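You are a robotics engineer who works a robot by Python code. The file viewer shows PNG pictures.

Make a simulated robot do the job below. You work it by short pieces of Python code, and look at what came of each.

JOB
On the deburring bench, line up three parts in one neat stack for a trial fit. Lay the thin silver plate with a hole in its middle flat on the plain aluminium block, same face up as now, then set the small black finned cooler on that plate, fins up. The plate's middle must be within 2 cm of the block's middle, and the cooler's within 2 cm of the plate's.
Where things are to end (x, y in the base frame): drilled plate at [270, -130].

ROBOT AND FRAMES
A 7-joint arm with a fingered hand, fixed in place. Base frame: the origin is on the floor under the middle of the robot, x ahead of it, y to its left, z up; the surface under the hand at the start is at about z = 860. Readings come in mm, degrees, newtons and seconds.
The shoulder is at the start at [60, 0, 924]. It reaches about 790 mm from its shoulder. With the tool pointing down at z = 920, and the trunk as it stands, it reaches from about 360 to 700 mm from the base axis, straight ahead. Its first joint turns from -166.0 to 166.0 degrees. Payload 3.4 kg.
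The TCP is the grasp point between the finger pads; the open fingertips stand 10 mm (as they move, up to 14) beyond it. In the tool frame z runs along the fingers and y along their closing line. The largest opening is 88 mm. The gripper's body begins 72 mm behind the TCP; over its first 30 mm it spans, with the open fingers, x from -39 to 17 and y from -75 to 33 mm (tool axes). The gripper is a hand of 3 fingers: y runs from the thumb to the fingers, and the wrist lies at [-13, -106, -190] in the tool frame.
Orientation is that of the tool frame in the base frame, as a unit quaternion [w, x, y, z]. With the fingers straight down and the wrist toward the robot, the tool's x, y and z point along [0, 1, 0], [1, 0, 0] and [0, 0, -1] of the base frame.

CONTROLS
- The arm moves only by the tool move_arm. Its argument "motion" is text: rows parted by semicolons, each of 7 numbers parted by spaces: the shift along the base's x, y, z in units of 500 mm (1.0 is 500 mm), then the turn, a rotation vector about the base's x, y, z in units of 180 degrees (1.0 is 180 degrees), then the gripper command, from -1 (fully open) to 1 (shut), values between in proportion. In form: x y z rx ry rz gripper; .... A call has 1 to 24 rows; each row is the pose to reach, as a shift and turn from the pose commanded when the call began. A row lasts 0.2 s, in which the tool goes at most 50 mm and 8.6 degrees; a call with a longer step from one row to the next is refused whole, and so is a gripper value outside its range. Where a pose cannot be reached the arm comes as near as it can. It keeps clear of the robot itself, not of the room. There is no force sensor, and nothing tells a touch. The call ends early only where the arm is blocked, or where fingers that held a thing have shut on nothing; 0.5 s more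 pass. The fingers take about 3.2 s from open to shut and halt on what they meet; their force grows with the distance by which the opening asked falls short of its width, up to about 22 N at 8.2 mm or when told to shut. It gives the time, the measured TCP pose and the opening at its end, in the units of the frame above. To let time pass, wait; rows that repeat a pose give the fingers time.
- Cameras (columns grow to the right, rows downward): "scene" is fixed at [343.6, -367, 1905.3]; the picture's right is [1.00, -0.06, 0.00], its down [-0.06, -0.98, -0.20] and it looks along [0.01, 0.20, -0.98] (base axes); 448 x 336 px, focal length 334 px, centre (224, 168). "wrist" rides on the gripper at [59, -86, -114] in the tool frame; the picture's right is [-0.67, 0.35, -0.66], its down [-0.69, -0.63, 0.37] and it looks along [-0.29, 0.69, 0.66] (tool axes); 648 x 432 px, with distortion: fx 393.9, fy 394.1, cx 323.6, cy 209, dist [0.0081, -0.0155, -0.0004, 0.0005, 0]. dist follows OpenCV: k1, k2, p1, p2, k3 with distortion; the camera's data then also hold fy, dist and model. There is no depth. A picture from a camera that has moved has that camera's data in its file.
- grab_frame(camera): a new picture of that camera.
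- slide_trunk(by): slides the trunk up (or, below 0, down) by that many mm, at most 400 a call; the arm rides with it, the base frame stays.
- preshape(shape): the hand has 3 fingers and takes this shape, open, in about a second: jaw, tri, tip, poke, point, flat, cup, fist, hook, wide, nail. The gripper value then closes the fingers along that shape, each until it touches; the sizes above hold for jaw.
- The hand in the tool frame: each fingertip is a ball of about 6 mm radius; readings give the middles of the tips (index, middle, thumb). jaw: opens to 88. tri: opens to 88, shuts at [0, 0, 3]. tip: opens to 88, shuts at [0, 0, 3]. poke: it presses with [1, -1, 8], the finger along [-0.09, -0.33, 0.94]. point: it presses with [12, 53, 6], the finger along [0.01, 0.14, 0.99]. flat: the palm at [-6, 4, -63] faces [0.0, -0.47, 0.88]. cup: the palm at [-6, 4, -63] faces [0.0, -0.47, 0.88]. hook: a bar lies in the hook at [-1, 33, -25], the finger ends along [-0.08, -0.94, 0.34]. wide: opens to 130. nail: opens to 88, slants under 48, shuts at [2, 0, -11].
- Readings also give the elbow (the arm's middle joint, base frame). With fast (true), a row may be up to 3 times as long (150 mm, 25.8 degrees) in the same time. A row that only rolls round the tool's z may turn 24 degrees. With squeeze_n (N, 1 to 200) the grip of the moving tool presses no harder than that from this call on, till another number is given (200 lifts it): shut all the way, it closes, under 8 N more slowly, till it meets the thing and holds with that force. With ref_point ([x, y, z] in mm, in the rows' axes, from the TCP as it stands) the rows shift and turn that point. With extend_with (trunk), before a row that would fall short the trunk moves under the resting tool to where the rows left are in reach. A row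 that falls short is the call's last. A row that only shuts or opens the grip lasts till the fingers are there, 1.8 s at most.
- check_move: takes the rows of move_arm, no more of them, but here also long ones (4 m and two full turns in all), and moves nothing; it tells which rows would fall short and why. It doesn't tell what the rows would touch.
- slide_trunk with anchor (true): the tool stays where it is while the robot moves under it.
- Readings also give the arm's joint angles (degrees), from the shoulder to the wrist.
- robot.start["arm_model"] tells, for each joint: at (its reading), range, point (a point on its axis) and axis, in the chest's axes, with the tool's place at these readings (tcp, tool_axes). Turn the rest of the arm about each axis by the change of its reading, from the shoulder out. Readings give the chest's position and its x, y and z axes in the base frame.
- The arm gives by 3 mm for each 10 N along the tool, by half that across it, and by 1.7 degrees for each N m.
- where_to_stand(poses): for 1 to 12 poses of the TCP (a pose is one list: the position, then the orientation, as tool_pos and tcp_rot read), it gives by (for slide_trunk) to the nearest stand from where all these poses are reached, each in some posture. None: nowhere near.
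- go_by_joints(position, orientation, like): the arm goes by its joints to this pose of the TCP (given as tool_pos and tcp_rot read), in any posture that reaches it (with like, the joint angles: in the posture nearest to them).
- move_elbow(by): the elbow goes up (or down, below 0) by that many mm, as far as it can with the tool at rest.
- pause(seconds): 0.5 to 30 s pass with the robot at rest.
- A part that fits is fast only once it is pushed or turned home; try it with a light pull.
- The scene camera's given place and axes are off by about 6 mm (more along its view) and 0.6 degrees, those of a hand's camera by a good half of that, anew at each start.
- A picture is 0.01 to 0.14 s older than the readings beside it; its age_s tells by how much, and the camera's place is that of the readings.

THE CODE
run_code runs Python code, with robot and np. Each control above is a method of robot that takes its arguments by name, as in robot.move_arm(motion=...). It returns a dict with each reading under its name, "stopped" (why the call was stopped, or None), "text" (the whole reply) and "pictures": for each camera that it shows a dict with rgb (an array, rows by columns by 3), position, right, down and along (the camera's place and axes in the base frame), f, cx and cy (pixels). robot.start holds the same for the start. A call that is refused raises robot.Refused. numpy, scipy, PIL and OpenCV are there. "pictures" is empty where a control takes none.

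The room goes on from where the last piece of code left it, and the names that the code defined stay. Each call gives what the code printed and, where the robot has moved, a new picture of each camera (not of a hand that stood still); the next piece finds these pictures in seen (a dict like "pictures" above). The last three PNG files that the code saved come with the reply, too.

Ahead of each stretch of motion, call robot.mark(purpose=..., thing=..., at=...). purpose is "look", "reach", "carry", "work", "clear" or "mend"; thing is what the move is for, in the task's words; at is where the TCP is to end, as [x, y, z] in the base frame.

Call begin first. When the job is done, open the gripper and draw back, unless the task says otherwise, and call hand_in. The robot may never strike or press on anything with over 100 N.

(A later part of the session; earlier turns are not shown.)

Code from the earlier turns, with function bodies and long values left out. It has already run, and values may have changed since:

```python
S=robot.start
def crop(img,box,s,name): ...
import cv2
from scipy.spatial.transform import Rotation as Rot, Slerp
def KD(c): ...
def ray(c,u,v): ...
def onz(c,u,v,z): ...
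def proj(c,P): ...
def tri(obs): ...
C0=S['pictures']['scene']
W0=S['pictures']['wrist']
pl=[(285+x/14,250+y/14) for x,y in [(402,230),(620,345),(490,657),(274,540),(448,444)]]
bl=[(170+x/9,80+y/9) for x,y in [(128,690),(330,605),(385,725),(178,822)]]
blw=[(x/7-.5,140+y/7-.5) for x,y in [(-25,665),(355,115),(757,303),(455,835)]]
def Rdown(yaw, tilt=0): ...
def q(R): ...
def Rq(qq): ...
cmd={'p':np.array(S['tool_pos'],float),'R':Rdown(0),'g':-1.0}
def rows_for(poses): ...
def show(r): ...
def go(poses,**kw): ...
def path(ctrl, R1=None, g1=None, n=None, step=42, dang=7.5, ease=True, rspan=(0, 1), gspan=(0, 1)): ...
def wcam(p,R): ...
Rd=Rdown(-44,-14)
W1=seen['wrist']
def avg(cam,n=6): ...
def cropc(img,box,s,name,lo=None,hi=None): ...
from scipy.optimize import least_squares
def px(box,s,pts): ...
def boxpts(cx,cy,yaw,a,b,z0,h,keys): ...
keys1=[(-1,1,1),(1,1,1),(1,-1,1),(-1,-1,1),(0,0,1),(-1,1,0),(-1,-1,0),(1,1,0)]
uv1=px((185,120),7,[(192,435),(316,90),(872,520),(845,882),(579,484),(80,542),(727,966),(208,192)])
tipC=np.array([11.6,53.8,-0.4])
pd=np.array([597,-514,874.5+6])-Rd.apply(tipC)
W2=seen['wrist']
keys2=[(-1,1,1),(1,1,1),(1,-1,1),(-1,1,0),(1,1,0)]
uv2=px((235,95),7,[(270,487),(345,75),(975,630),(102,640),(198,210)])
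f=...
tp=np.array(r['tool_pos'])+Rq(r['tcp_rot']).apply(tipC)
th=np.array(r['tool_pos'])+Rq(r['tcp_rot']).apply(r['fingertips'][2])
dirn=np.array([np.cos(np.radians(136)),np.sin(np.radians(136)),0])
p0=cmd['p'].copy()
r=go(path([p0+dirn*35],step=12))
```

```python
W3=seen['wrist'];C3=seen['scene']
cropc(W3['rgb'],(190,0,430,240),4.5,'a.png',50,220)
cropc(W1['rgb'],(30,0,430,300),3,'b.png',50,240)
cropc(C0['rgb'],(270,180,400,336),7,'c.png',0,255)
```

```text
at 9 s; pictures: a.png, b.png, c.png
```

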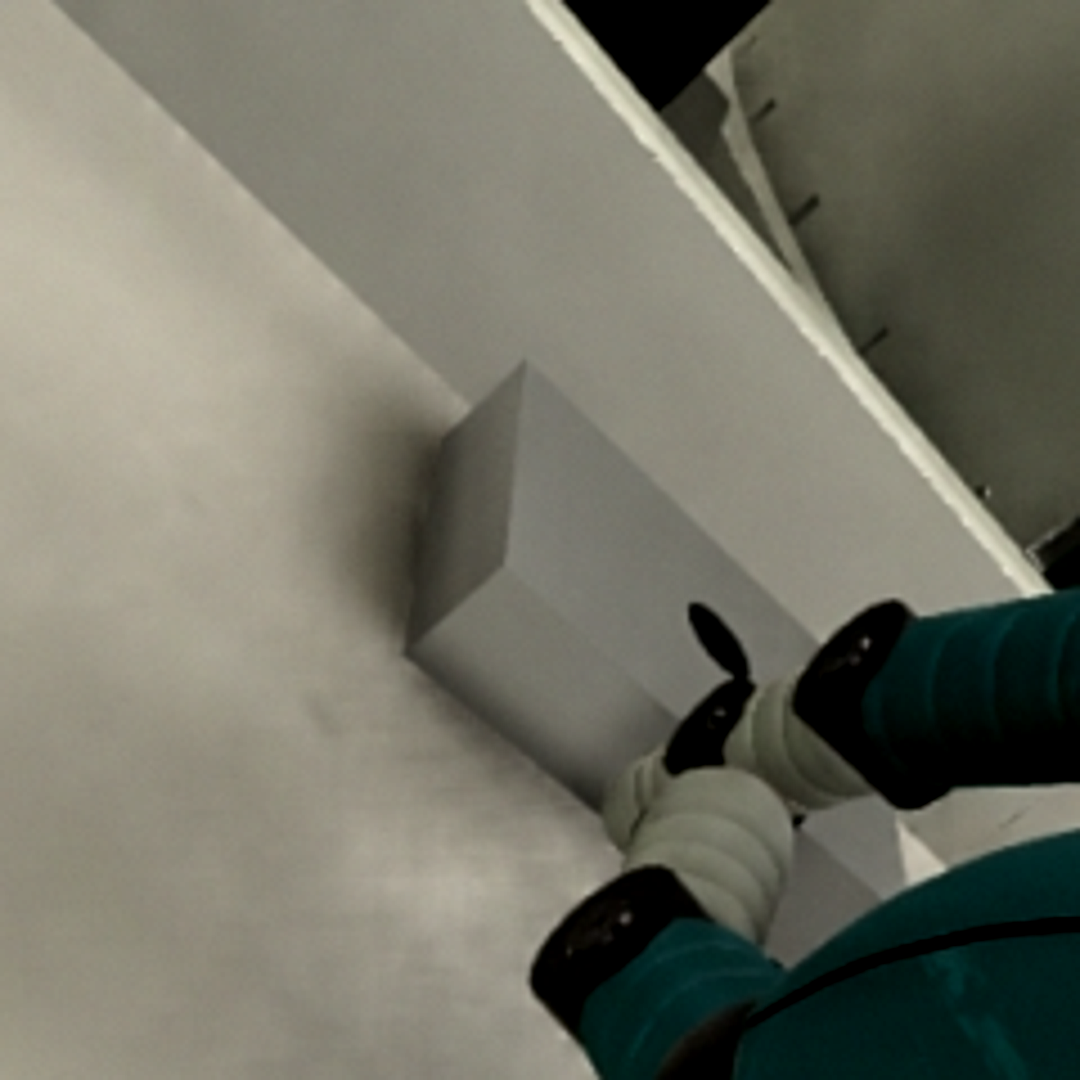

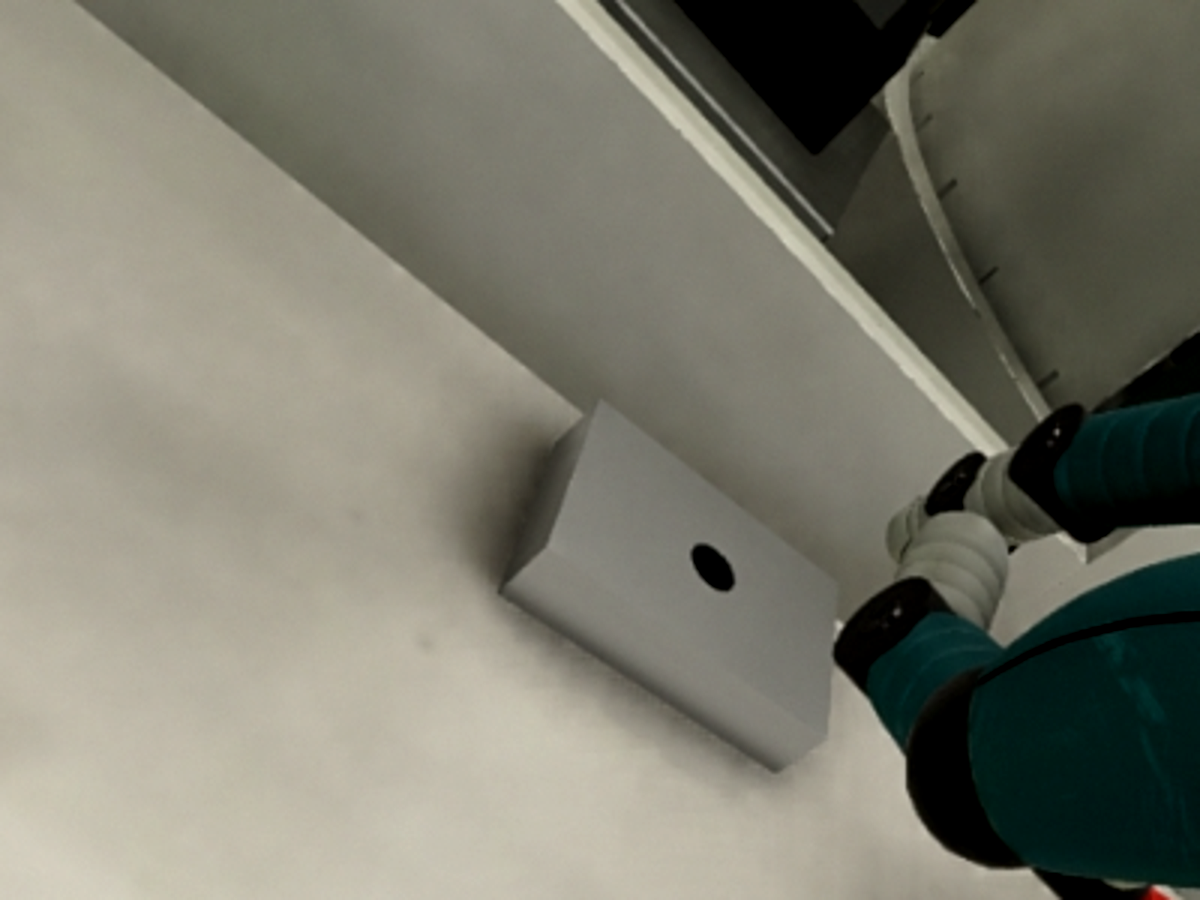

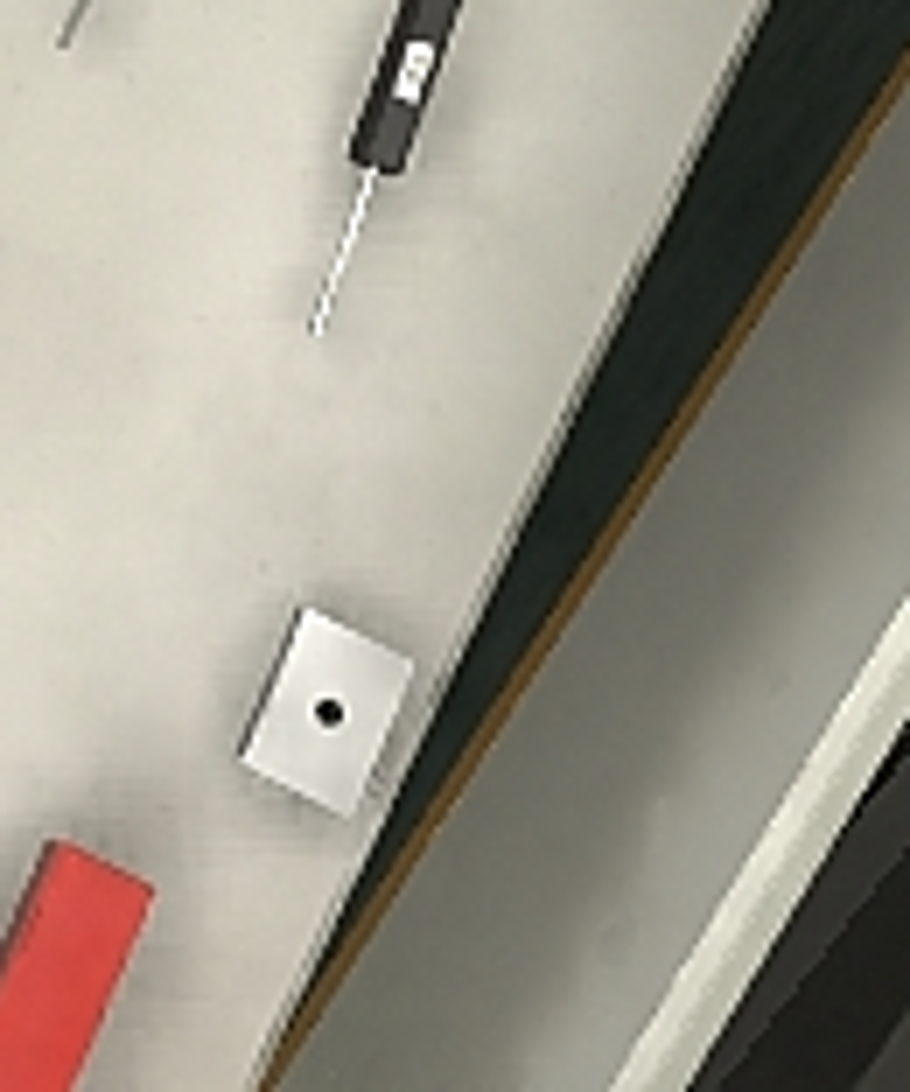

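```python
keys3=[(-1,1,1),(1,1,1),(-1,1,0),(1,1,0),(0,0,1)]
uv3=px((190,0),4.5,[(505,564),(526,359),(405,652),(441,440),(718,642)])
f3=least_squares(lambda x:(proj(W3,boxpts(*x,50.7,71.5,859.5,16.2,keys3))-uv3).ravel(),[606,-523,-30]);print(f3.x,f3.fun)
def plane(c,a,b):
    o,d1=ray(c,*a);_,d2=ray(c,*b);n=np.cross(d1,d2);n/=np.linalg.norm(n);return n,n@o
e1=np.array([np.cos(np.radians(-29.8)),np.sin(np.radians(-29.8)),0]);e2=np.array([-e1[1],e1[0],0]);pc=np.array([606.2,-523.4,0])
def line(pls):
    A=np.array([p[0] for p in pls]+[e2]);b=np.array([p[1] for p in pls]+[e2@pc]);p=np.linalg.lstsq(A,b,rcond=None)[0];return p,(p-pc)@e1
print('edge',line([plane(W3,*px((190,0),4.5,[(52,0),(468,405)])),plane(W1,*px((30,0),3,[(75,0),(580,412)]))]))
print('sill',line([plane(W3,*px((190,0),4.5,[(524,0),(1025,595)])),plane(W1,*px((30,0),3,[(555,0),(980,450)]))]))
print('sill+scene',line([plane(W3,*px((190,0),4.5,[(524,0),(1025,595)])),plane(C0,*px((270,180),7,[(908,598),(610,1090)]))]))
for t in (18,22,26,30):
  for yaw in (-40,-50):
    R=Rdown(yaw,-t);p=pc+e1*38+[0,0,868]-R.apply(tipC)
    print(t,yaw,robot.check_move(motion=rows_for([(p+[0,0,22],R,-1),(p,R,-1)]))['text'])
```

```text
[ 606.5 -522.3  -30.1] [ 0.  -0.1  0.2 -0.3 -0.4  0.3 -0.1 -0.1  0.5 -0. ]
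edge (array([ 640. , -542.7,  859.4]), np.float64(38.915916495348924))
sill (array([ 765.4, -614.6,  869.2]), np.float64(183.4411258572556))
sill+scene (array([ 755. , -608.6,  871.7]), np.float64(171.48652972103162))
18 -40 would fall short: row 1, 2 (row 1: the arm is stretched; short by 22.0 mm and 1.0 degrees; no clear posture reaches the last pose from here; with extend_with the robot looks for a place from which the rows are in reach)
fingertips at the last pose, as now bent (base frame): [[640.0, -541.0, 867.0], [573.0, -511.0, 895.0], [617.0, -518.0, 881.0]]
18 -50 would fall short: row 1, 2 (row 1: the arm is stretched; short by 18.0 mm and 1.0 degrees; no clear posture reaches the last pose from here; it does with the tool turned by [-23.0, -19.0, 0.0] degrees about the base axes; with extend_with the robot looks for a place from which the rows are in reach)
fingertips at the last pose, as now bent (base frame): [[640.0, -541.0, 867.0], [580.0, -500.0, 895.0], [622.0, -515.0, 881.0]]
22 -40 would fall short: row 1, 2 (row 1: the arm is stretched; short by 11.0 mm and 1.0 degrees; no clear posture reaches the last pose from here; it does with the tool turned by [-19.0, -23.0, 0.0] degrees about the base axes; with extend_with the robot looks for a place from which the rows are in reach)
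fingertips at the last pose, as now bent (base frame): [[640.0, -541.0, 867.0], [572.0, -510.0, 890.0], [616.0, -518.0, 879.0]]
22 -50 would fall short: row 1 (row 1: the arm is stretched; short by 6.0 mm and 1.0 degrees; the last pose is in reach with the trunk moved by 50.0 mm; with extend_with the robot looks for a place from which the rows are in reach)
fingertips at the last pose, as now bent (base frame): [[640.0, -541.0, 867.0], [578.0, -499.0, 890.0], [621.0, -514.0, 879.0]]
26 -40 every row is in reach
fingertips at the last pose, as now bent (base frame): [[640.0, -541.0, 867.0], [571.0, -509.0, 885.0], [616.0, -517.0, 876.0]]
26 -50 every row is in reach
fingertips at the last pose, as now bent (base frame): [[640.0, -541.0, 867.0], [578.0, -498.0, 885.0], [621.0, -513.0, 876.0]]
30 -40 every row is in reach
fingertips at the last pose, as now bent (base frame): [[640.0, -541.0, 867.0], [570.0, -509.0, 880.0], [616.0, -517.0, 874.0]]
30 -50 every row is in reach
fingertips at the last pose, as now bent (base frame): [[640.0, -541.0, 867.0], [577.0, -497.0, 880.0], [620.0, -513.0, 874.0]]
at 9 s; pictures: scene, wrist
```

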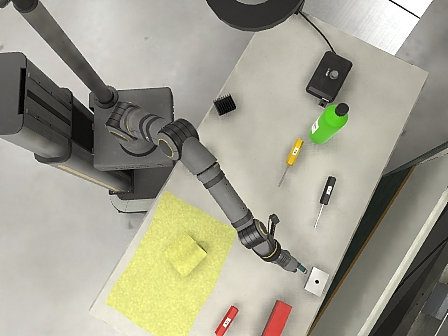

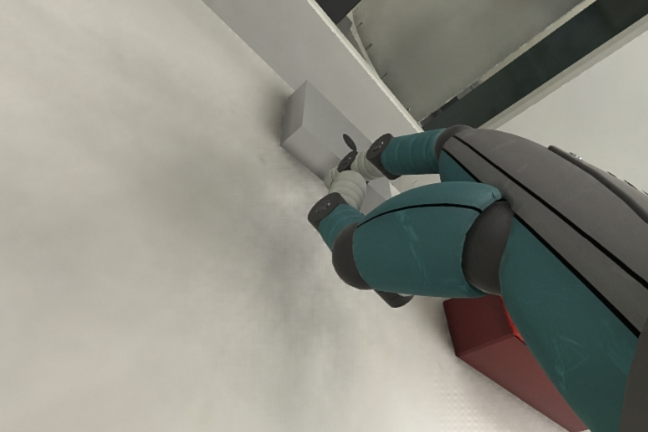

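```python
cropc(W3['rgb'],(295,110,555,320),4.5,'a.png',0,170)
cropc(W0['rgb'],(295,110,555,320),4.5,'b.png',0,200)
```

```text
at 9 s; pictures: a.png, b.png
```

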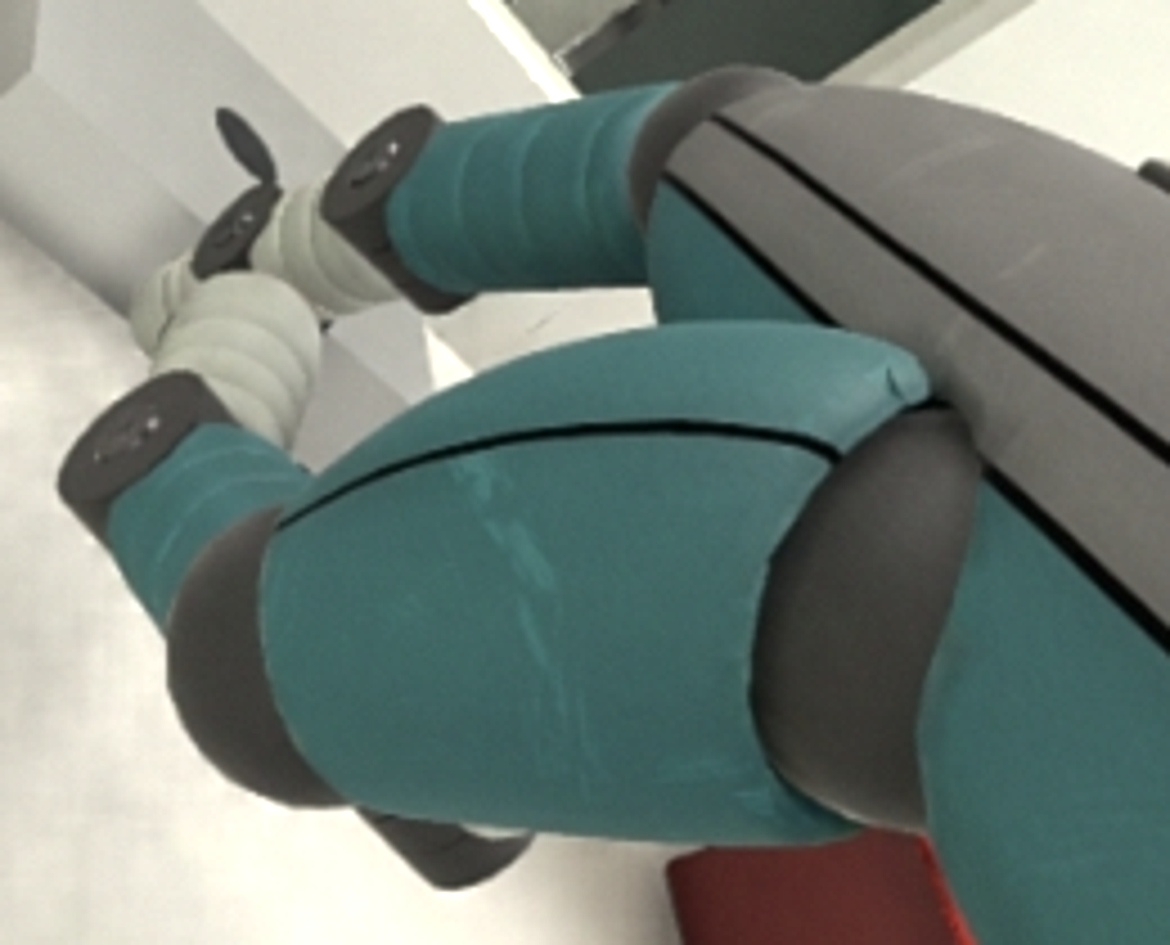

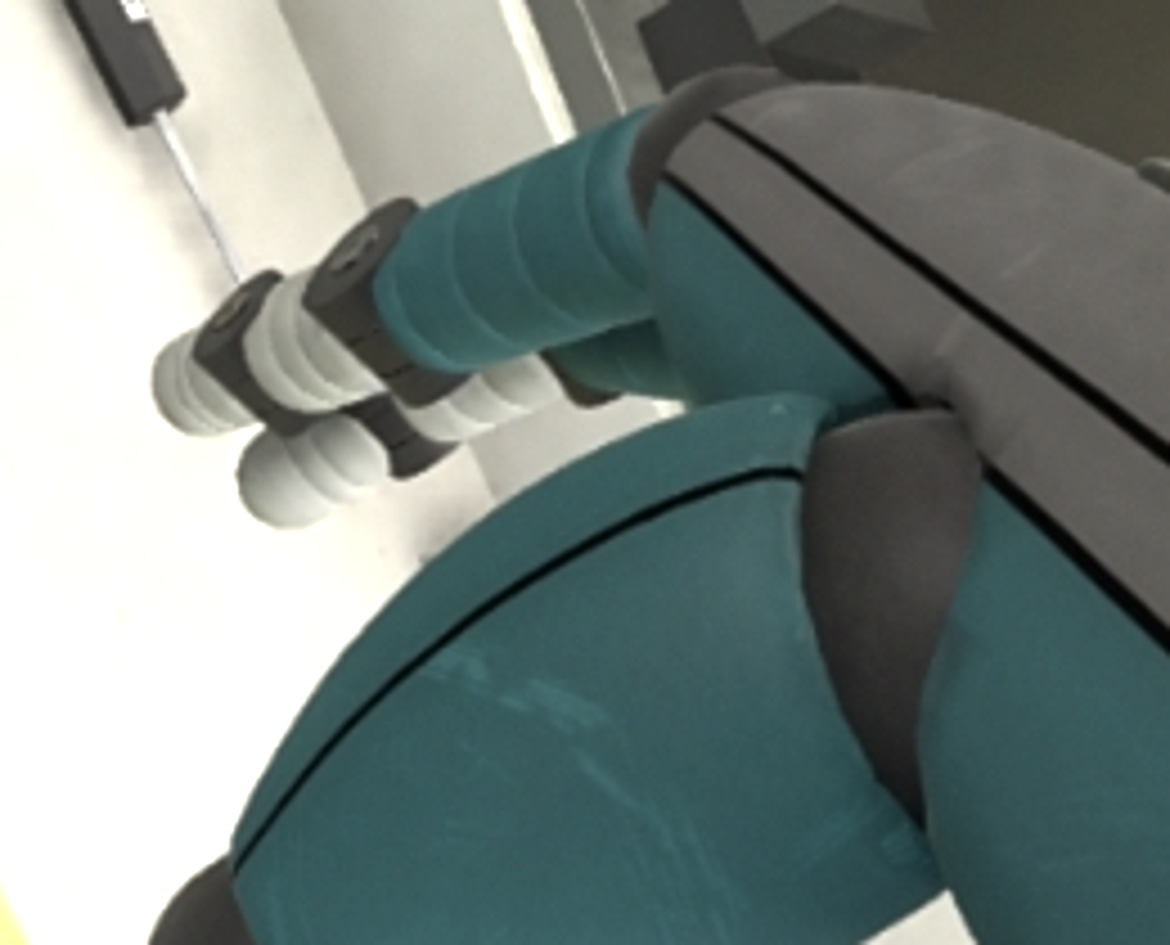

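```python
cT=wcam([0,0,0],Rot.identity())
def onx(u,v,x):
    o,d=ray(cT,*px((295,110),4.5,[(u,v)])[0]);return o+d*(x-o[0])/d[0]
print('tip',onx(183,310,11.8),'DIP face',onx(235,230,18),'PIP face',onx(380,162,19),'MCP',onx(745,180,11))
for x in (14,18,22): print(x,'thumb IP face',onx(132,438,x+2),'thumb MCP',onx(318,655,x-8),'tip',onx(250,343,x))
print('mid DIP far face',onx(480,850,-15))
print('jaw idx',onx(205,385,5.4),'mid',onx(288,478,-8.9))
print((proj(cT,np.array([[5.4,48.6,1.6],[-8.9,49.3,3.1],[11.8,52.5,-.2],[14.5,25.9,-22.9],[-8.1,-6.2,-48.3]]))+.5-[295,110])*4.5)
```

```text
tip [11.8 56.7  1.4] DIP face [ 18.   50.5 -15.1] PIP face [ 19.   41.  -37.8] MCP [ 11.   20.9 -69.7]
14 thumb IP face [ 16.   21.8 -13.1] thumb MCP [  6.   -4.8 -36.5] tip [ 14.   32.6 -21.1]
18 thumb IP face [ 20.   11.9 -22.4] thumb MCP [ 10.  -10.9 -42.3] tip [ 18.   22.2 -29.3]
22 thumb IP face [ 24.    2.  -31.7] thumb MCP [ 14.  -16.9 -48.1] tip [ 22.   11.8 -37.5]
mid DIP far face [-15.   -4.7 -34.2]
jaw idx [ 5.4 50.9  1.5] mid [-8.9 51.4  2.4]
[[196.8 398.9]
 [277.4 492.9]
 [180.1 326.5]
 [236.7 376.9]
 [578.8 757.2]]
at 9 s; pictures: none, as the robot has not moved
```

```python
print('red',tri([(C0,270+60/7-.5,180+840/7-.5),(W1,398,308)]),onz(W1,360,380,859),onz(W1,358,329,859),onz(C0,270+155/7-.5,180+888/7-.5,895))
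ZB=858.8
def Rside(yaw,t,pitch):
    return Rdown(yaw,-pitch)*Rot.from_euler('y',t,degrees=True)
tips70=np.array([[5.2,41,2.5],[-9,41,3.5],[0.4,-41.5,2.3]])
tipsOpen=np.array(S['fingertips'])
sh=np.array([61.9,0,924.8]);wr=np.array([-13,-106,-190.])
pcen=np.array([606.5,-522.3,0])
def grasp(phi,t,pitch,off=0):
    R=Rside(-120+phi,t,pitch);T=R.apply(tips70)
    mid=(T[:2].mean(0)+T[2])/2
    p=pcen-e1*off-mid;p[2]=ZB+7.3-min(T[:,2].min(),R.apply(tipsOpen)[:,2].min())
    return p,R
for phi,t,pitch in ((0,55,3),(0,60,3),(5,50,3),(5,54,3),(8,48,3),(8,51,3),(10,45,3),(10,48,3),(12,45,3),(15,42,3)):
    p,R=grasp(phi,t,pitch,2)
    print(phi,t,pitch,p,'wrist d %.1f'%np.linalg.norm(p+R.apply(wr)-sh),(p+R.apply(tips70))[:,2]-ZB,robot.check_move(motion=rows_for([(p-R.apply([0,0,40])+[0,0,20],R,-1),(p,R,-1)]))['text'].split('\n')[0][:150])
```

```text
red (array([ 496.4, -548.9,  913.3]), [12.2, 12.2]) [ 482.3 -571.4  859. ] [ 512.9 -590.2  859. ] [ 523.5 -573.7  895. ]
0 55 3 [ 603.2 -520.6  873.3] wrist d 571.6 [19.5  7.3 11.4] every row is in reach
0 60 3 [ 603.  -520.5  873.5] wrist d 562.8 [20.1  7.3 11.7] every row is in reach
5 50 3 [ 603.3 -520.8  873.1] wrist d 574.8 [18.8  7.3 10.9] would fall short: row 2 (row 2: the arm is stretched; short by 5.0 mm and 0.0 degrees; the last pose is in reach with the trunk moved by 50.0 mm; with
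5 54 3 [ 603.2 -520.7  873.3] wrist d 566.6 [19.4  7.3 11.3] every row is in reach
8 48 3 [ 603.4 -520.9  873. ] wrist d 575.6 [18.5  7.3 10.8] would fall short: row 2 (row 2: the arm is stretched; short by 8.0 mm and 0.0 degrees; the last pose is in reach with the trunk moved by 50.0 mm; with
8 51 3 [ 603.2 -520.8  873.1] wrist d 569.2 [18.9  7.3 11. ] every row is in reach
10 45 3 [ 603.5 -521.   872.8] wrist d 580.4 [18.   7.3 10.5] would fall short: row 2 (row 2: the arm is stretched; short by 18.0 mm and 0.0 degrees; no clear posture reaches the last pose from here; with extend_
10 48 3 [ 603.3 -520.9  873. ] wrist d 573.6 [18.5  7.3 10.8] every row is in reach
12 45 3 [ 603.4 -521.   872.8] wrist d 578.5 [18.   7.3 10.5] would fall short: row 2 (row 2: the arm is stretched; short by 16.0 mm and 0.0 degrees; no clear posture reaches the last pose from here; with extend_
15 42 3 [ 603.6 -521.1  872.6] wrist d 583.1 [17.5  7.3 10.2] would fall short: row 2 (row 2: the arm is stretched; short by 29.0 mm and 0.0 degrees; no clear posture reaches the last pose from here; with extend_
at 9 s; pictures: scene, wrist
```

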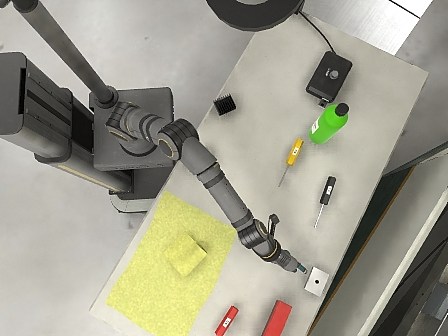

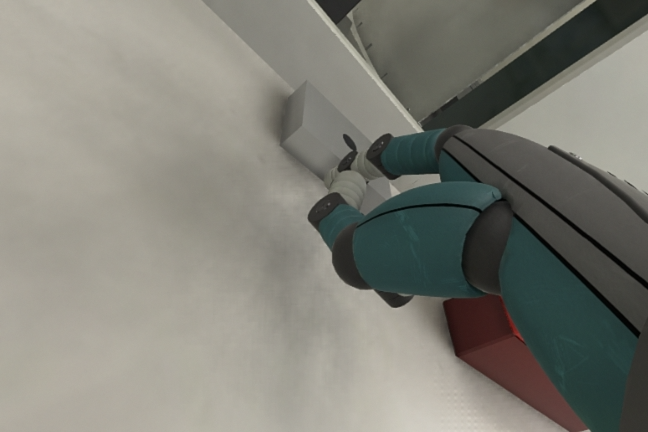

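```python
pg,Rg=grasp(5,53,2.5,1)
ph=pg-Rg.apply([0,0,35])+[0,0,22]
print(pg,ph)
for yaws in ((-115,-135,-158),(-100,-40,21)):
    seq=[(ph,Rg,-1),(pg,Rg,-1),([560,-470,930],Rside(yaws[0],53,2.5),-1),([420,-310,960],Rside(yaws[1],53,2.5),-1),([275,-125,940],Rside(yaws[2],53,2.5),-1),([275,-125,898],Rside(yaws[2],53,2.5),-1),([275,-125,960],Rside(yaws[2],53,2.5),-1)]
    if yaws[2]>0: seq+=[([370,52,950],Rdown(21),-1),([370,52,875],Rdown(21),-1),([370,52,950],Rdown(21),-1),([275,-125,950],Rdown(19),-1),([275,-125,915],Rdown(19),-1)]
    c=robot.check_move(motion=rows_for(seq));print(yaws,c['text'],c.keys())
```

```text
[ 604.1 -521.2  873.6] [ 579.1 -508.6  916.6]
(-115, -135, -158) every row is in reach
fingertips at the last pose, as now bent (base frame): [[231.0, -151.0, 972.0], [267.0, -82.0, 982.0], [250.0, -126.0, 987.0]] dict_keys(['stopped', 'text', 'every row is in reach', 'fingertips at the last pose, as now bent (base frame)', 'pictures'])
(-100, -40, 21) every row is in reach
fingertips at the last pose, as now bent (base frame): [[322.0, -97.0, 915.0], [273.0, -135.0, 963.0], [296.0, -102.0, 938.0]] dict_keys(['stopped', 'text', 'every row is in reach', 'fingertips at the last pose, as now bent (base frame)', 'pictures'])
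at 9 s; pictures: scene, wrist
```

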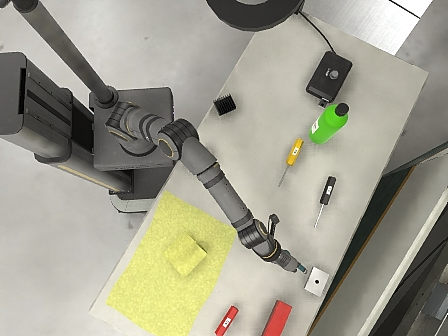

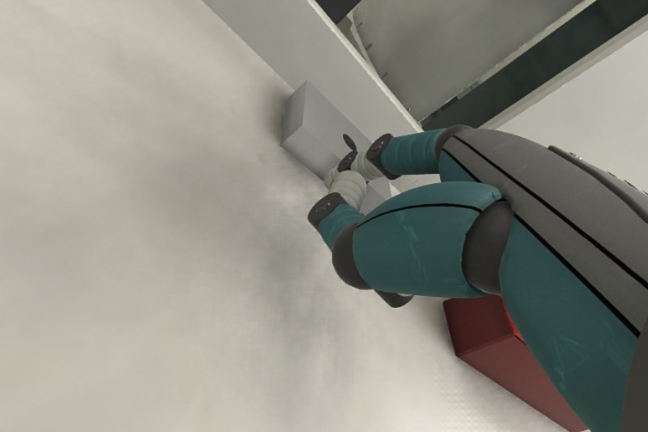

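```python
P=path([cmd['p']+[-8,6,60],ph+[-25,15,10],ph],R1=Rg,step=20,rspan=(0.08,1))
hp=np.array([[12,53,0],[13,10,-19],[-15,-4,-33],[-24,30,-70],[-39,-20,-90],[59,-86,-114]])
for p,R,g in P: print(p,p+R.apply(hp[0]),(p+R.apply(hp))[:,2])
t=robot.check_move(motion=rows_for(P))['text'];print(len(P),t)
if 'every row' in t:
    robot.mark(purpose='mend',thing='thin silver plate with a hole',at=[float(v) for v in ph])
    r=go(P)
    if r['stopped'] is None:
        robot.mark(purpose='reach',thing='thin silver plate with a hole',at=[float(v) for v in pg])
        r=robot.preshape(shape='jaw');show(r)
```

```text
[ 525.9 -461.5  867.1] [ 571.2 -488.6  880. ] [880.  888.  898.2 942.3 949.6 956.9]
[ 525.4 -461.3  872.1] [ 570.7 -488.4  884.9] [884.9 892.9 903.1 947.2 954.5 961.9]
[ 525.2 -461.2  878.2] [ 568.2 -491.   892.6] [892.6 899.8 908.2 952.3 957.8 968.5]
[ 525.3 -461.7  885.3] [ 565.3 -494.8  901.6] [901.6 907.7 913.9 957.7 961.  976.5]
[ 526.3 -462.9  893.1] [ 562.3 -499.5  911. ] [911.  916.2 920.  963.1 964.3 985.3]
[ 528.4 -465.4  900.9] [ 559.9 -505.3  920.2] [920.2 924.8 926.  967.9 967.  994.6]
[ 532.  -469.1  908.1] [ 558.3 -512.2  928.4] [ 928.4  932.5  931.1  971.3  968.7 1003.5]
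[ 537.  -474.1  913.9] [ 557.7 -519.9  934.6] [ 934.6  938.6  934.7  972.6  968.7 1011.1]
[ 542.9 -479.8  917.8] [ 557.8 -527.8  938.4] [ 938.4  942.7  936.4  971.7  966.9 1017.2]
[ 549.3 -485.6  920.1] [ 558.3 -535.3  940.1] [ 940.1  944.8  936.4  968.8  963.5 1021.7]
[ 555.7 -491.2  921. ] [ 559.  -542.   939.9] [ 939.9  945.5  935.3  964.5  959.2 1024.8]
[ 561.8 -496.2  920.9] [ 559.9 -547.6  938.4] [ 938.4  945.   933.3  959.4  954.5 1026.8]
[ 567.4 -500.6  920.1] [ 560.9 -552.1  936.1] [ 936.1  943.7  930.9  954.   949.7 1028. ]
[ 572.2 -504.1  919. ] [ 561.8 -555.5  933.4] [ 933.4  942.1  928.4  948.8  945.3 1028.5]
[ 576.2 -506.8  917.7] [ 562.7 -557.8  930.7] [ 930.7  940.3  926.1  944.3  941.6 1028.6]
[ 579.1 -508.6  916.6] [ 563.5 -559.3  928.5] [ 928.5  938.9  924.3  940.9  938.8 1028.5]
16 every row is in reach
fingertips at the last pose, as now bent (base frame): [[565.0, -558.0, 929.0], [544.0, -484.0, 939.0], [561.0, -527.0, 944.0]]
{'stopped': None, 'time': 12.6, 'tool_pos': [581.0, -507.7, 917.9], 'tcp_rot': [0.115, 0.875, -0.185, 0.431], 'finger_gap': 80.8, 'fingertips': [[11.8, 52.5, -0.2], [-8.1, -6.2, -48.3], [14.5, 25.9, -22.9]], 'joint angles': [13.6, 73.7, -78.1, 46.8, 52.5, 31.4, 83.4], 'elbow': [297.7, -91.9, 991.4], 'chest position': [1.1, 0.1, 924.6]}
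cmd [ 579.1 -508.6  916.6] err [1.9 0.9 1.3] rot err [ 0.1 -0.  -0.1]
{'stopped': None, 'time': 13.5, 'tool_pos': [581.2, -507.8, 918.1], 'tcp_rot': [0.116, 0.876, -0.184, 0.431], 'finger_gap': 81.7, 'fingertips': [[4.6, 49.3, 2.7], [-9.4, 45.3, 4.3], [1.0, -45.7, 3.0]], 'joint angles': [13.6, 73.7, -78.1, 46.8, 52.5, 31.3, 83.3], 'elbow': [297.7, -91.9, 991.4], 'chest position': [1.1, 0.1, 924.6]}
cmd [ 579.1 -508.6  916.6] err [2.1 0.8 1.5] rot err [-0.   0.1  0. ]
at 14 s; pictures: scene, wrist
```

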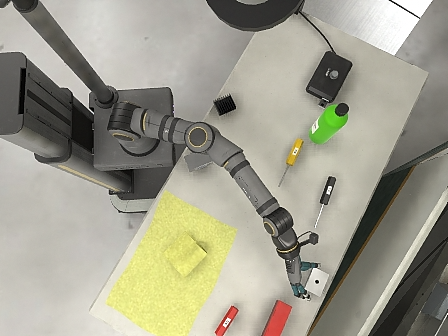

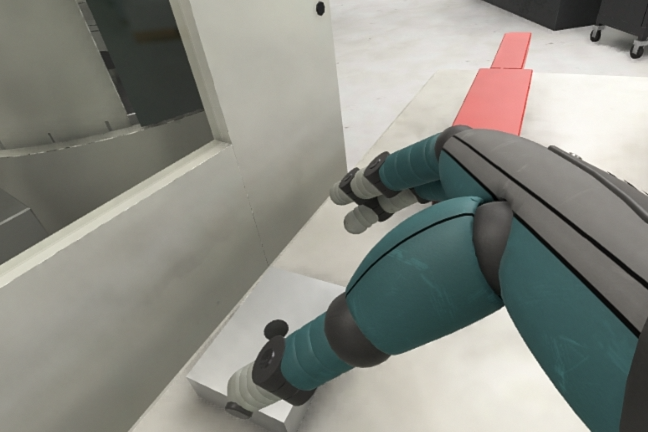

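```python
W4=seen['wrist'];C4=seen['scene']
def overlay(c,box,s,name,segs=(),pts=(),lo=0,hi=255):
    cropc(c['rgb'],box,s,name,lo,hi);im=cv2.imread(name)
    f=lambda P:tuple(int(round(v)) for v in (proj(c,P)[0]+.5-box[:2])*s)
    for a,b in segs: cv2.line(im,f(a),f(b),(0,0,255),1)
    for a in pts: cv2.circle(im,f(a),4,(0,255,0),1)
    cv2.imwrite(name,im)
def boxsegs(*x):
    k=[(-1,-1),(-1,1),(1,1),(1,-1)];T=boxpts(*x,[(*a,1) for a in k]);B=boxpts(*x,[(*a,0) for a in k])
    return [(T[i],T[(i+1)%4]) for i in range(4)]+[(B[i],B[(i+1)%4]) for i in range(4)]+[(T[i],B[i]) for i in range(4)]
overlay(W4,(170,250,370,432),5,'a.png',boxsegs(606.5,-522.3,-30.1,50.7,71.5,859.5,16.2),[[606.5,-522.3,875.7]])
cropc(C4['rgb'],(80,70,260,220),6,'b.png',0,220)
```

```text
at 14 s; pictures: a.png, b.png
```

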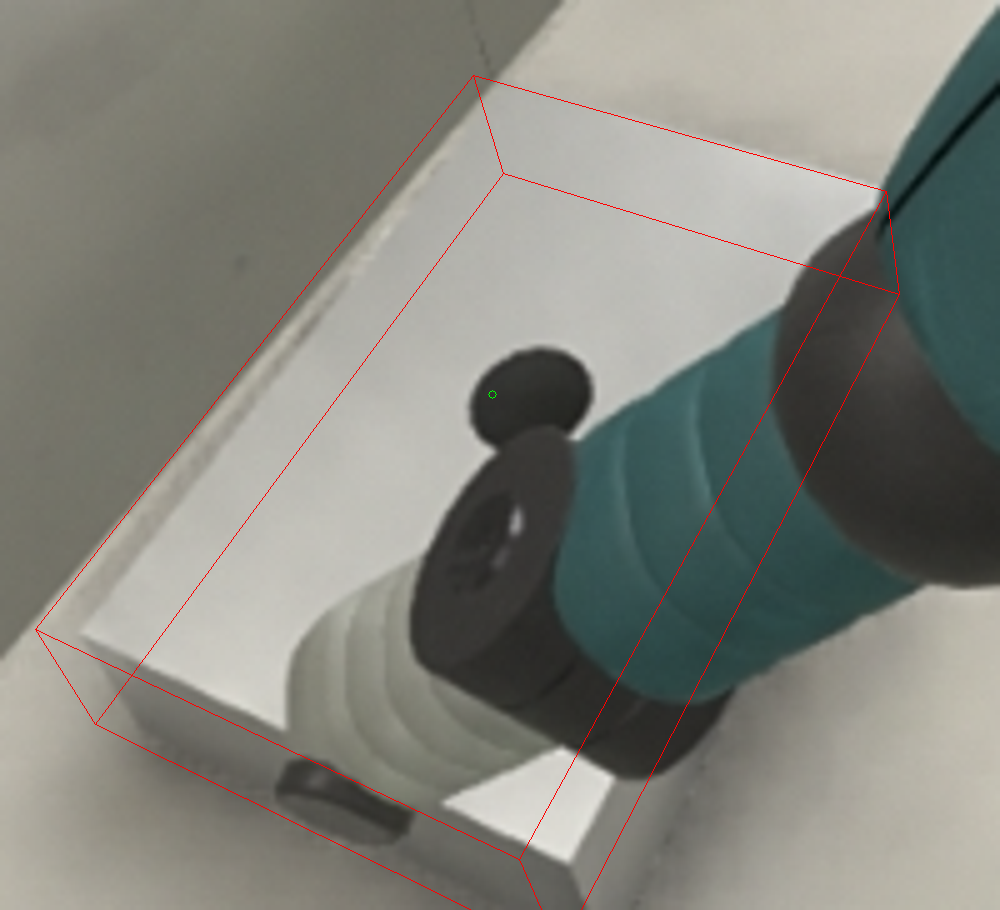

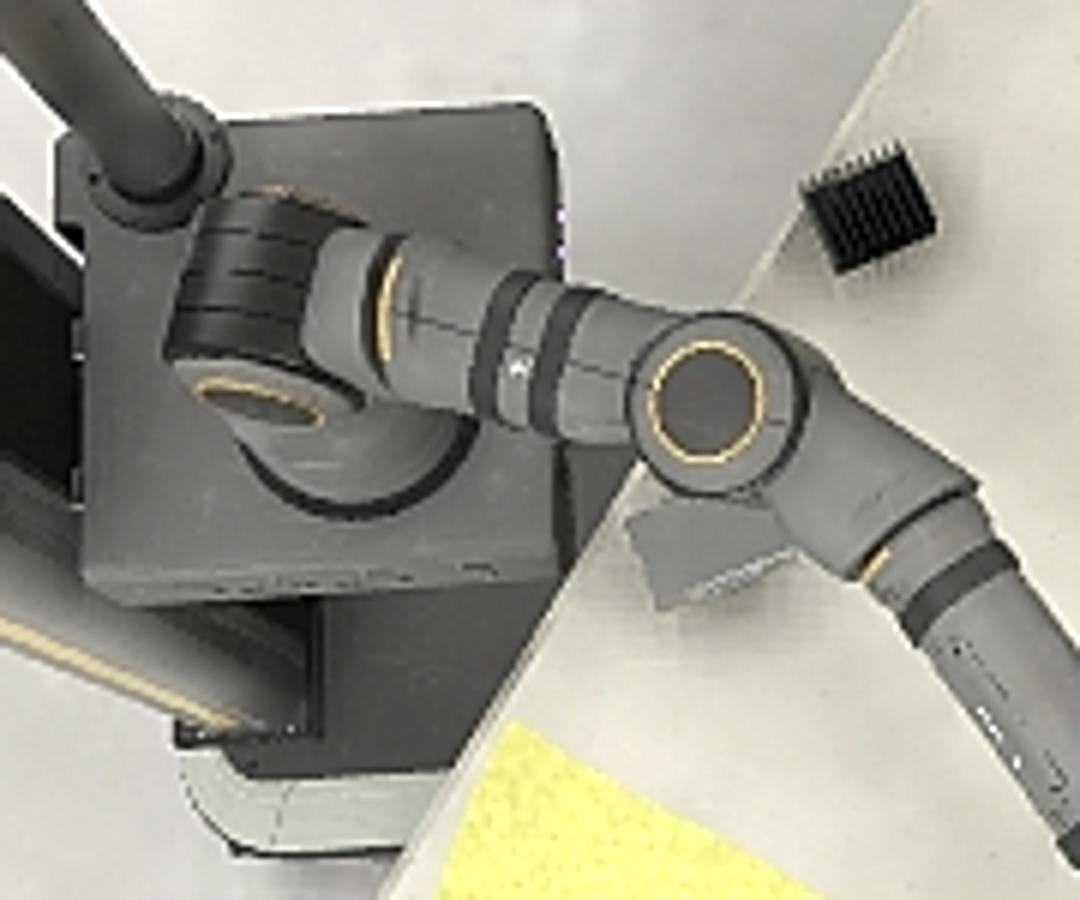

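```python
def corr(c,x):
    # x: shift (mm) and turn (deg) in the camera's own axes
    M=np.stack([c['right'],c['down'],c['along']],1);M2=M@Rot.from_rotvec(np.radians(x[3:6])).as_matrix()
    d=dict(c);d['position']=c['position']+M@x[:3];d['right'],d['down'],d['along']=M2.T;return d
keys4=[(1,1,1),(-1,1,1),(0,0,1),(1,1,0),(1,-1,1)]
uv4=px((170,250),5,[(78,633),(570,863),(531,402),(140,728),(505,82)])
w4=np.array([1,1,1,.5,.3])[:,None]
ftT=np.array([[5.4,48.6,1.6],[-8.9,49.3,3.1],[11.8,52.5,-.2],[14.5,25.9,-22.9]]);ftuv=px((295,110),4.5,[(205,385),(288,478),(183,310),(250,343)])
def res(x):
    h=x[:6];a,b,z0,th=x[6:10];A=x[10:13];B=x[13:16];s=x[16:22]
    o=[(proj(corr(W1,h),boxpts(*A,a,b,z0,th,keys1))-uv1).ravel(),(proj(corr(W2,h),boxpts(*A,a,b,z0,th,keys2))-uv2).ravel(),
       (proj(corr(W3,h),boxpts(*B,a,b,z0,th,keys3))-uv3).ravel(),((proj(corr(W4,h),boxpts(*B,a,b,z0,th,keys4))-uv4)*w4).ravel(),
       (proj(corr(cT,h),ftT)-ftuv).ravel()/4,h[:3]/2.5,h[3:]/.3,[(z0+th-874.6)/.8],
       (proj(corr(C0,s),boxpts(*A,a,b,z0,th,keys1[:5]))-(np.array(pl)-.5)).ravel()/.5,s[:3]/6,s[3:]/.5]
    K=x[22:28];kb=[(-1,1,1),(1,1,1),(1,-1,1),(-1,-1,1)]
    o+=[(proj(corr(C0,s),boxpts(*K[:5],z0,K[5],kb))-(np.array(bl)-.5)).ravel()/.7,(proj(corr(W0,h),boxpts(*K[:5],z0,K[5],kb+[(-1,-1,0)]))-np.array(blw+[(410/7-.5,140+912/7-.5)])).ravel()]
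    return np.concatenate(o)
x0=np.r_[np.zeros(6),50,70,859,16,606,-523,-30,606,-522,-30,np.zeros(6),276,-125,18,80,50,25]
F=least_squares(res,x0);X=F.x
with np.printoptions(precision=2): print('hand',X[:6],'\nsize',X[6:10],'\nA',X[10:13],'B',X[13:16],'\nscene',X[16:22],'\nblock',X[22:],'\n',F.fun)
H=X[:6];SC=X[16:22]
print('platform corner',onz(corr(C4,SC),80+555/6,70+555/6,771),'bench edge',onz(corr(C4,SC),80+570/6,70+575/6,859))
```

```text
hand [-0.74  2.4   0.06  0.17 -0.15  0.19] 
size [ 50.44  70.6  858.81  15.91] 
A [ 604.41 -521.47  -29.92] B [ 604.22 -519.91  -30.12] 
scene [-1.53  0.   -9.4  -0.22 -0.06  0.37] 
block [ 273.63 -125.22   18.55   79.66   48.69   28.93] 
 [-0.12 -0.24 -0.4  -0.11 -0.7  -0.03  0.02 -0.05 -0.24 -0.18 -0.65 -0.15 -0.22 -0.59  0.37 -0.08  0.28  0.66  0.25  0.04  0.07  0.53 -0.28 -0.07
  0.76  0.25 -0.12 -0.02  0.07 -0.19 -0.28  0.28  0.04 -0.04  0.45 -0.17  0.08  0.15 -0.05  0.19  0.13 -0.53 -0.34  0.    0.04 -0.    0.19 -0.24
  0.06 -0.16  0.47 -0.1  -0.01  0.56 -0.3   0.96  0.02  0.55 -0.5   0.63  0.15  0.08  0.58  0.13 -0.5   0.42 -0.15 -0.23  0.83 -0.09 -0.11 -0.26
  0.   -1.57 -0.45 -0.12  0.75 -0.69 -0.21  0.62 -0.09  0.14  0.57 -0.61 -1.23  0.34 -0.15 -0.16 -0.18 -0.38  0.15  0.65  0.84 -0.27 -0.53]
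platform corner [ 176.5 -106.6  771. ] bench edge [ 196.9 -138.4  859. ]
at 14 s; pictures: none, as the robot has not moved
```

```python
pcen=np.array([604.2,-519.9,0]);pg,Rg=grasp(5,53,2.5,0.5);print(pg)
robot.mark(purpose='reach',thing='thin silver plate with a hole',at=[float(v) for v in pg])
r=robot.slide_trunk(by=50,anchor=True);show(r)
c=robot.check_move(motion='0 0 0 0 0 0 -1');print(c['text']);print(cmd['p']+cmd['R'].apply(r['fingertips']))
```

```text
[ 602.2 -519.1  873.6]
{'stopped': None, 'time': 14.9, 'tool_pos': [580.9, -508.4, 917.0], 'tcp_rot': [0.115, 0.876, -0.184, 0.431], 'finger_gap': 82.2, 'fingertips': [[4.6, 49.3, 2.7], [-8.9, 50.1, 2.9], [-0.3, -49.6, 1.0]], 'joint angles': [11.6, 78.4, -77.4, 51.3, 56.6, 25.9, 82.1], 'elbow': [304.0, -85.0, 1020.1], 'chest position': [-0.4, -1.2, 973.2]}
cmd [ 579.1 -508.6  916.6] err [1.8 0.2 0.4] rot err [0.1 0.  0. ]
every row is in reach
fingertips at the last pose, as now bent (base frame): [[564.0, -556.0, 922.0], [556.0, -553.0, 911.0], [602.0, -464.0, 915.0]]
[[ 562.8 -555.2  920.8]
 [ 555.  -553.   910. ]
 [ 600.6 -464.   913.6]]
at 15 s; pictures: scene, wrist
```

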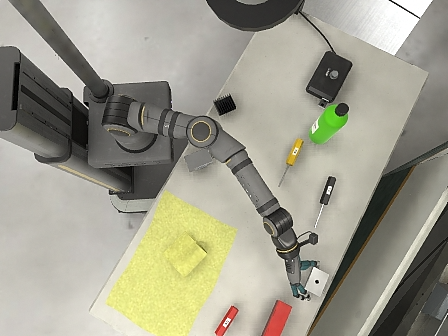

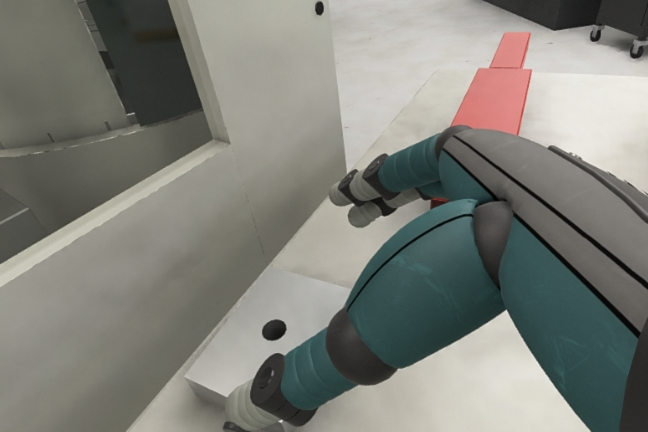

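```python
cmd['p']=np.array(r['tool_pos'],float)+[-0.2,0,0.3]
P=path([pg+[-6,3,18],pg],step=14)
t=robot.check_move(motion=rows_for(P))['text'];print(len(P),t)
if 'every row' in t:
    r=go(P)
    T=np.array(r['tool_pos'])+Rq(r['tcp_rot']).apply(r['fingertips'])
    print(np.c_[(T-pcen)@e1,(T-pcen)@e2,T[:,2]-ZB])
```

```text
5 every row is in reach
fingertips at the last pose, as now bent (base frame): [[585.0, -567.0, 879.0], [578.0, -564.0, 867.0], [624.0, -475.0, 871.0]]
{'stopped': None, 'time': 16.4, 'tool_pos': [600.9, -520.7, 873.5], 'tcp_rot': [0.116, 0.875, -0.184, 0.431], 'finger_gap': 82.2, 'fingertips': [[4.6, 49.3, 2.7], [-8.9, 50.1, 2.9], [-0.3, -49.6, 1.0]], 'joint angles': [20.4, 87.8, -83.0, 33.5, 53.2, 29.2, 97.3], 'elbow': [292.9, -123.6, 978.5], 'chest position': [-0.4, -1.1, 973.2]}
cmd [ 602.2 -519.1  873.6] err [-1.3 -1.6 -0.1] rot err [-0.  0. -0.]
[[  6.5 -50.9  18.9]
 [ -1.3 -52.9   8.1]
 [ -6.   47.1  11.7]]
at 16 s; pictures: scene, wrist
```

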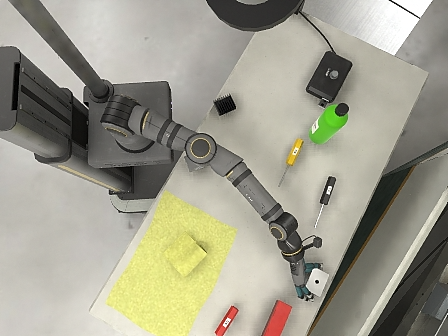

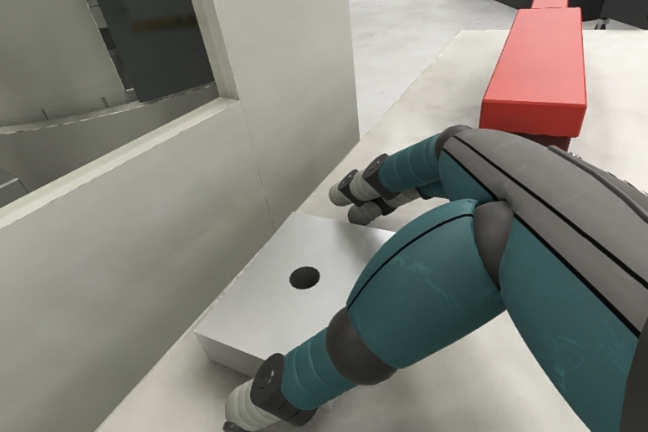

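```python
W5=seen['wrist']
print(onz(corr(W5,H),304.5,277.5,874.7))
p1=cmd['p']+e2*2+e1*0.8+[0,0,-0.8]
r=go([(p1,Rg,-0.9),(p1,Rg,1)],squeeze_n=18)
T=np.array(r['tool_pos'])+Rq(r['tcp_rot']).apply(r['fingertips'])
print(np.c_[(T-pcen)@e1,(T-pcen)@e2,T[:,2]-ZB])
```

```text
[ 604.1 -518.4  874.7]
{'stopped': None, 'time': 18.0, 'tool_pos': [602.8, -518.8, 873.1], 'tcp_rot': [0.117, 0.876, -0.183, 0.43], 'finger_gap': 65.4, 'fingertips': [[6.6, 40.0, 4.1], [-8.6, 40.0, 3.0], [0.4, -37.5, 2.8]], 'joint angles': [20.7, 88.1, -83.6, 32.3, 52.8, 29.6, 98.4], 'elbow': [290.4, -125.7, 979.1], 'chest position': [-0.7, -1.0, 973.2]}
cmd [ 603.9 -517.7  872.8] err [-1.1 -1.1  0.3] rot err [-0.2  0.2  0. ]
[[  8.8 -38.8  19. ]
 [ -1.1 -40.2   7.5]
 [ -2.5  37.7  11.1]]
at 18 s; pictures: scene, wrist
```

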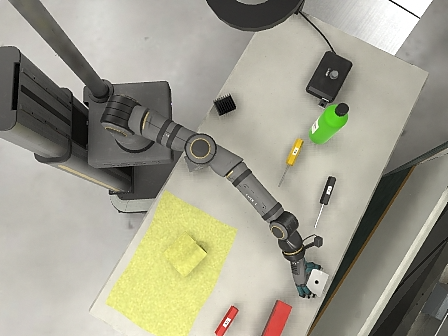

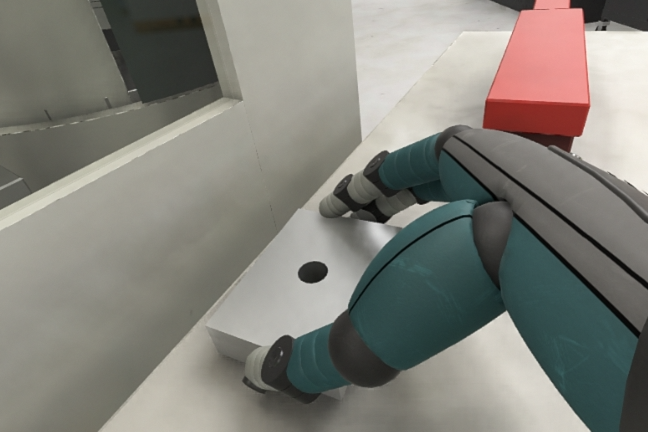

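```python
W6=seen['wrist']
robot.mark(purpose='carry',thing='thin silver plate with a hole',at=[274,-125,902])
r=go(path([cmd['p']+[-6,5,12],cmd['p']+[-40,35,18]],step=16))
```

```text
{'stopped': None, 'time': 19.7, 'tool_pos': [563.4, -483.1, 891.5], 'tcp_rot': [0.115, 0.876, -0.184, 0.43], 'finger_gap': 64.8, 'fingertips': [[5.7, 37.0, 3.8], [-10.0, 40.6, 3.9], [-0.3, -35.0, 3.1]], 'joint angles': [3.4, 74.0, -71.0, 67.3, 57.3, 16.8, 75.0], 'elbow': [311.6, -48.1, 1038.1], 'chest position': [-0.2, -1.2, 973.1]}
cmd [ 563.9 -482.7  890.8] err [-0.5 -0.4  0.7] rot err [0.1 0.1 0. ]
at 20 s; pictures: scene, wrist
```

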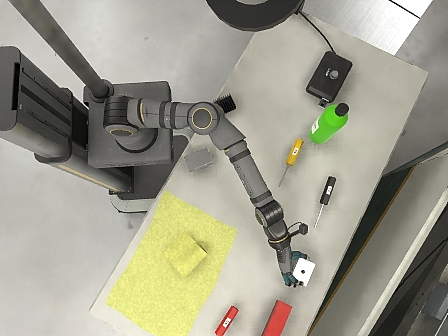

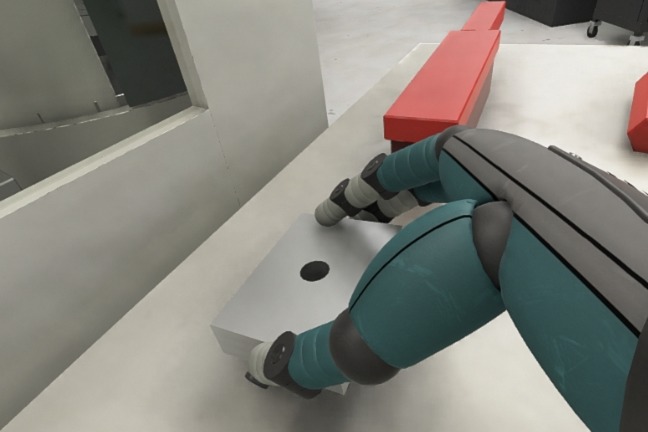

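```python
W7=seen['wrist'];r7=r
cropc(W7['rgb'],(195,190,415,410),5,'a.png',40,210)
cropc(W6['rgb'],(195,190,415,410),5,'b.png',40,210)
```

```text
at 20 s; pictures: a.png, b.png
```

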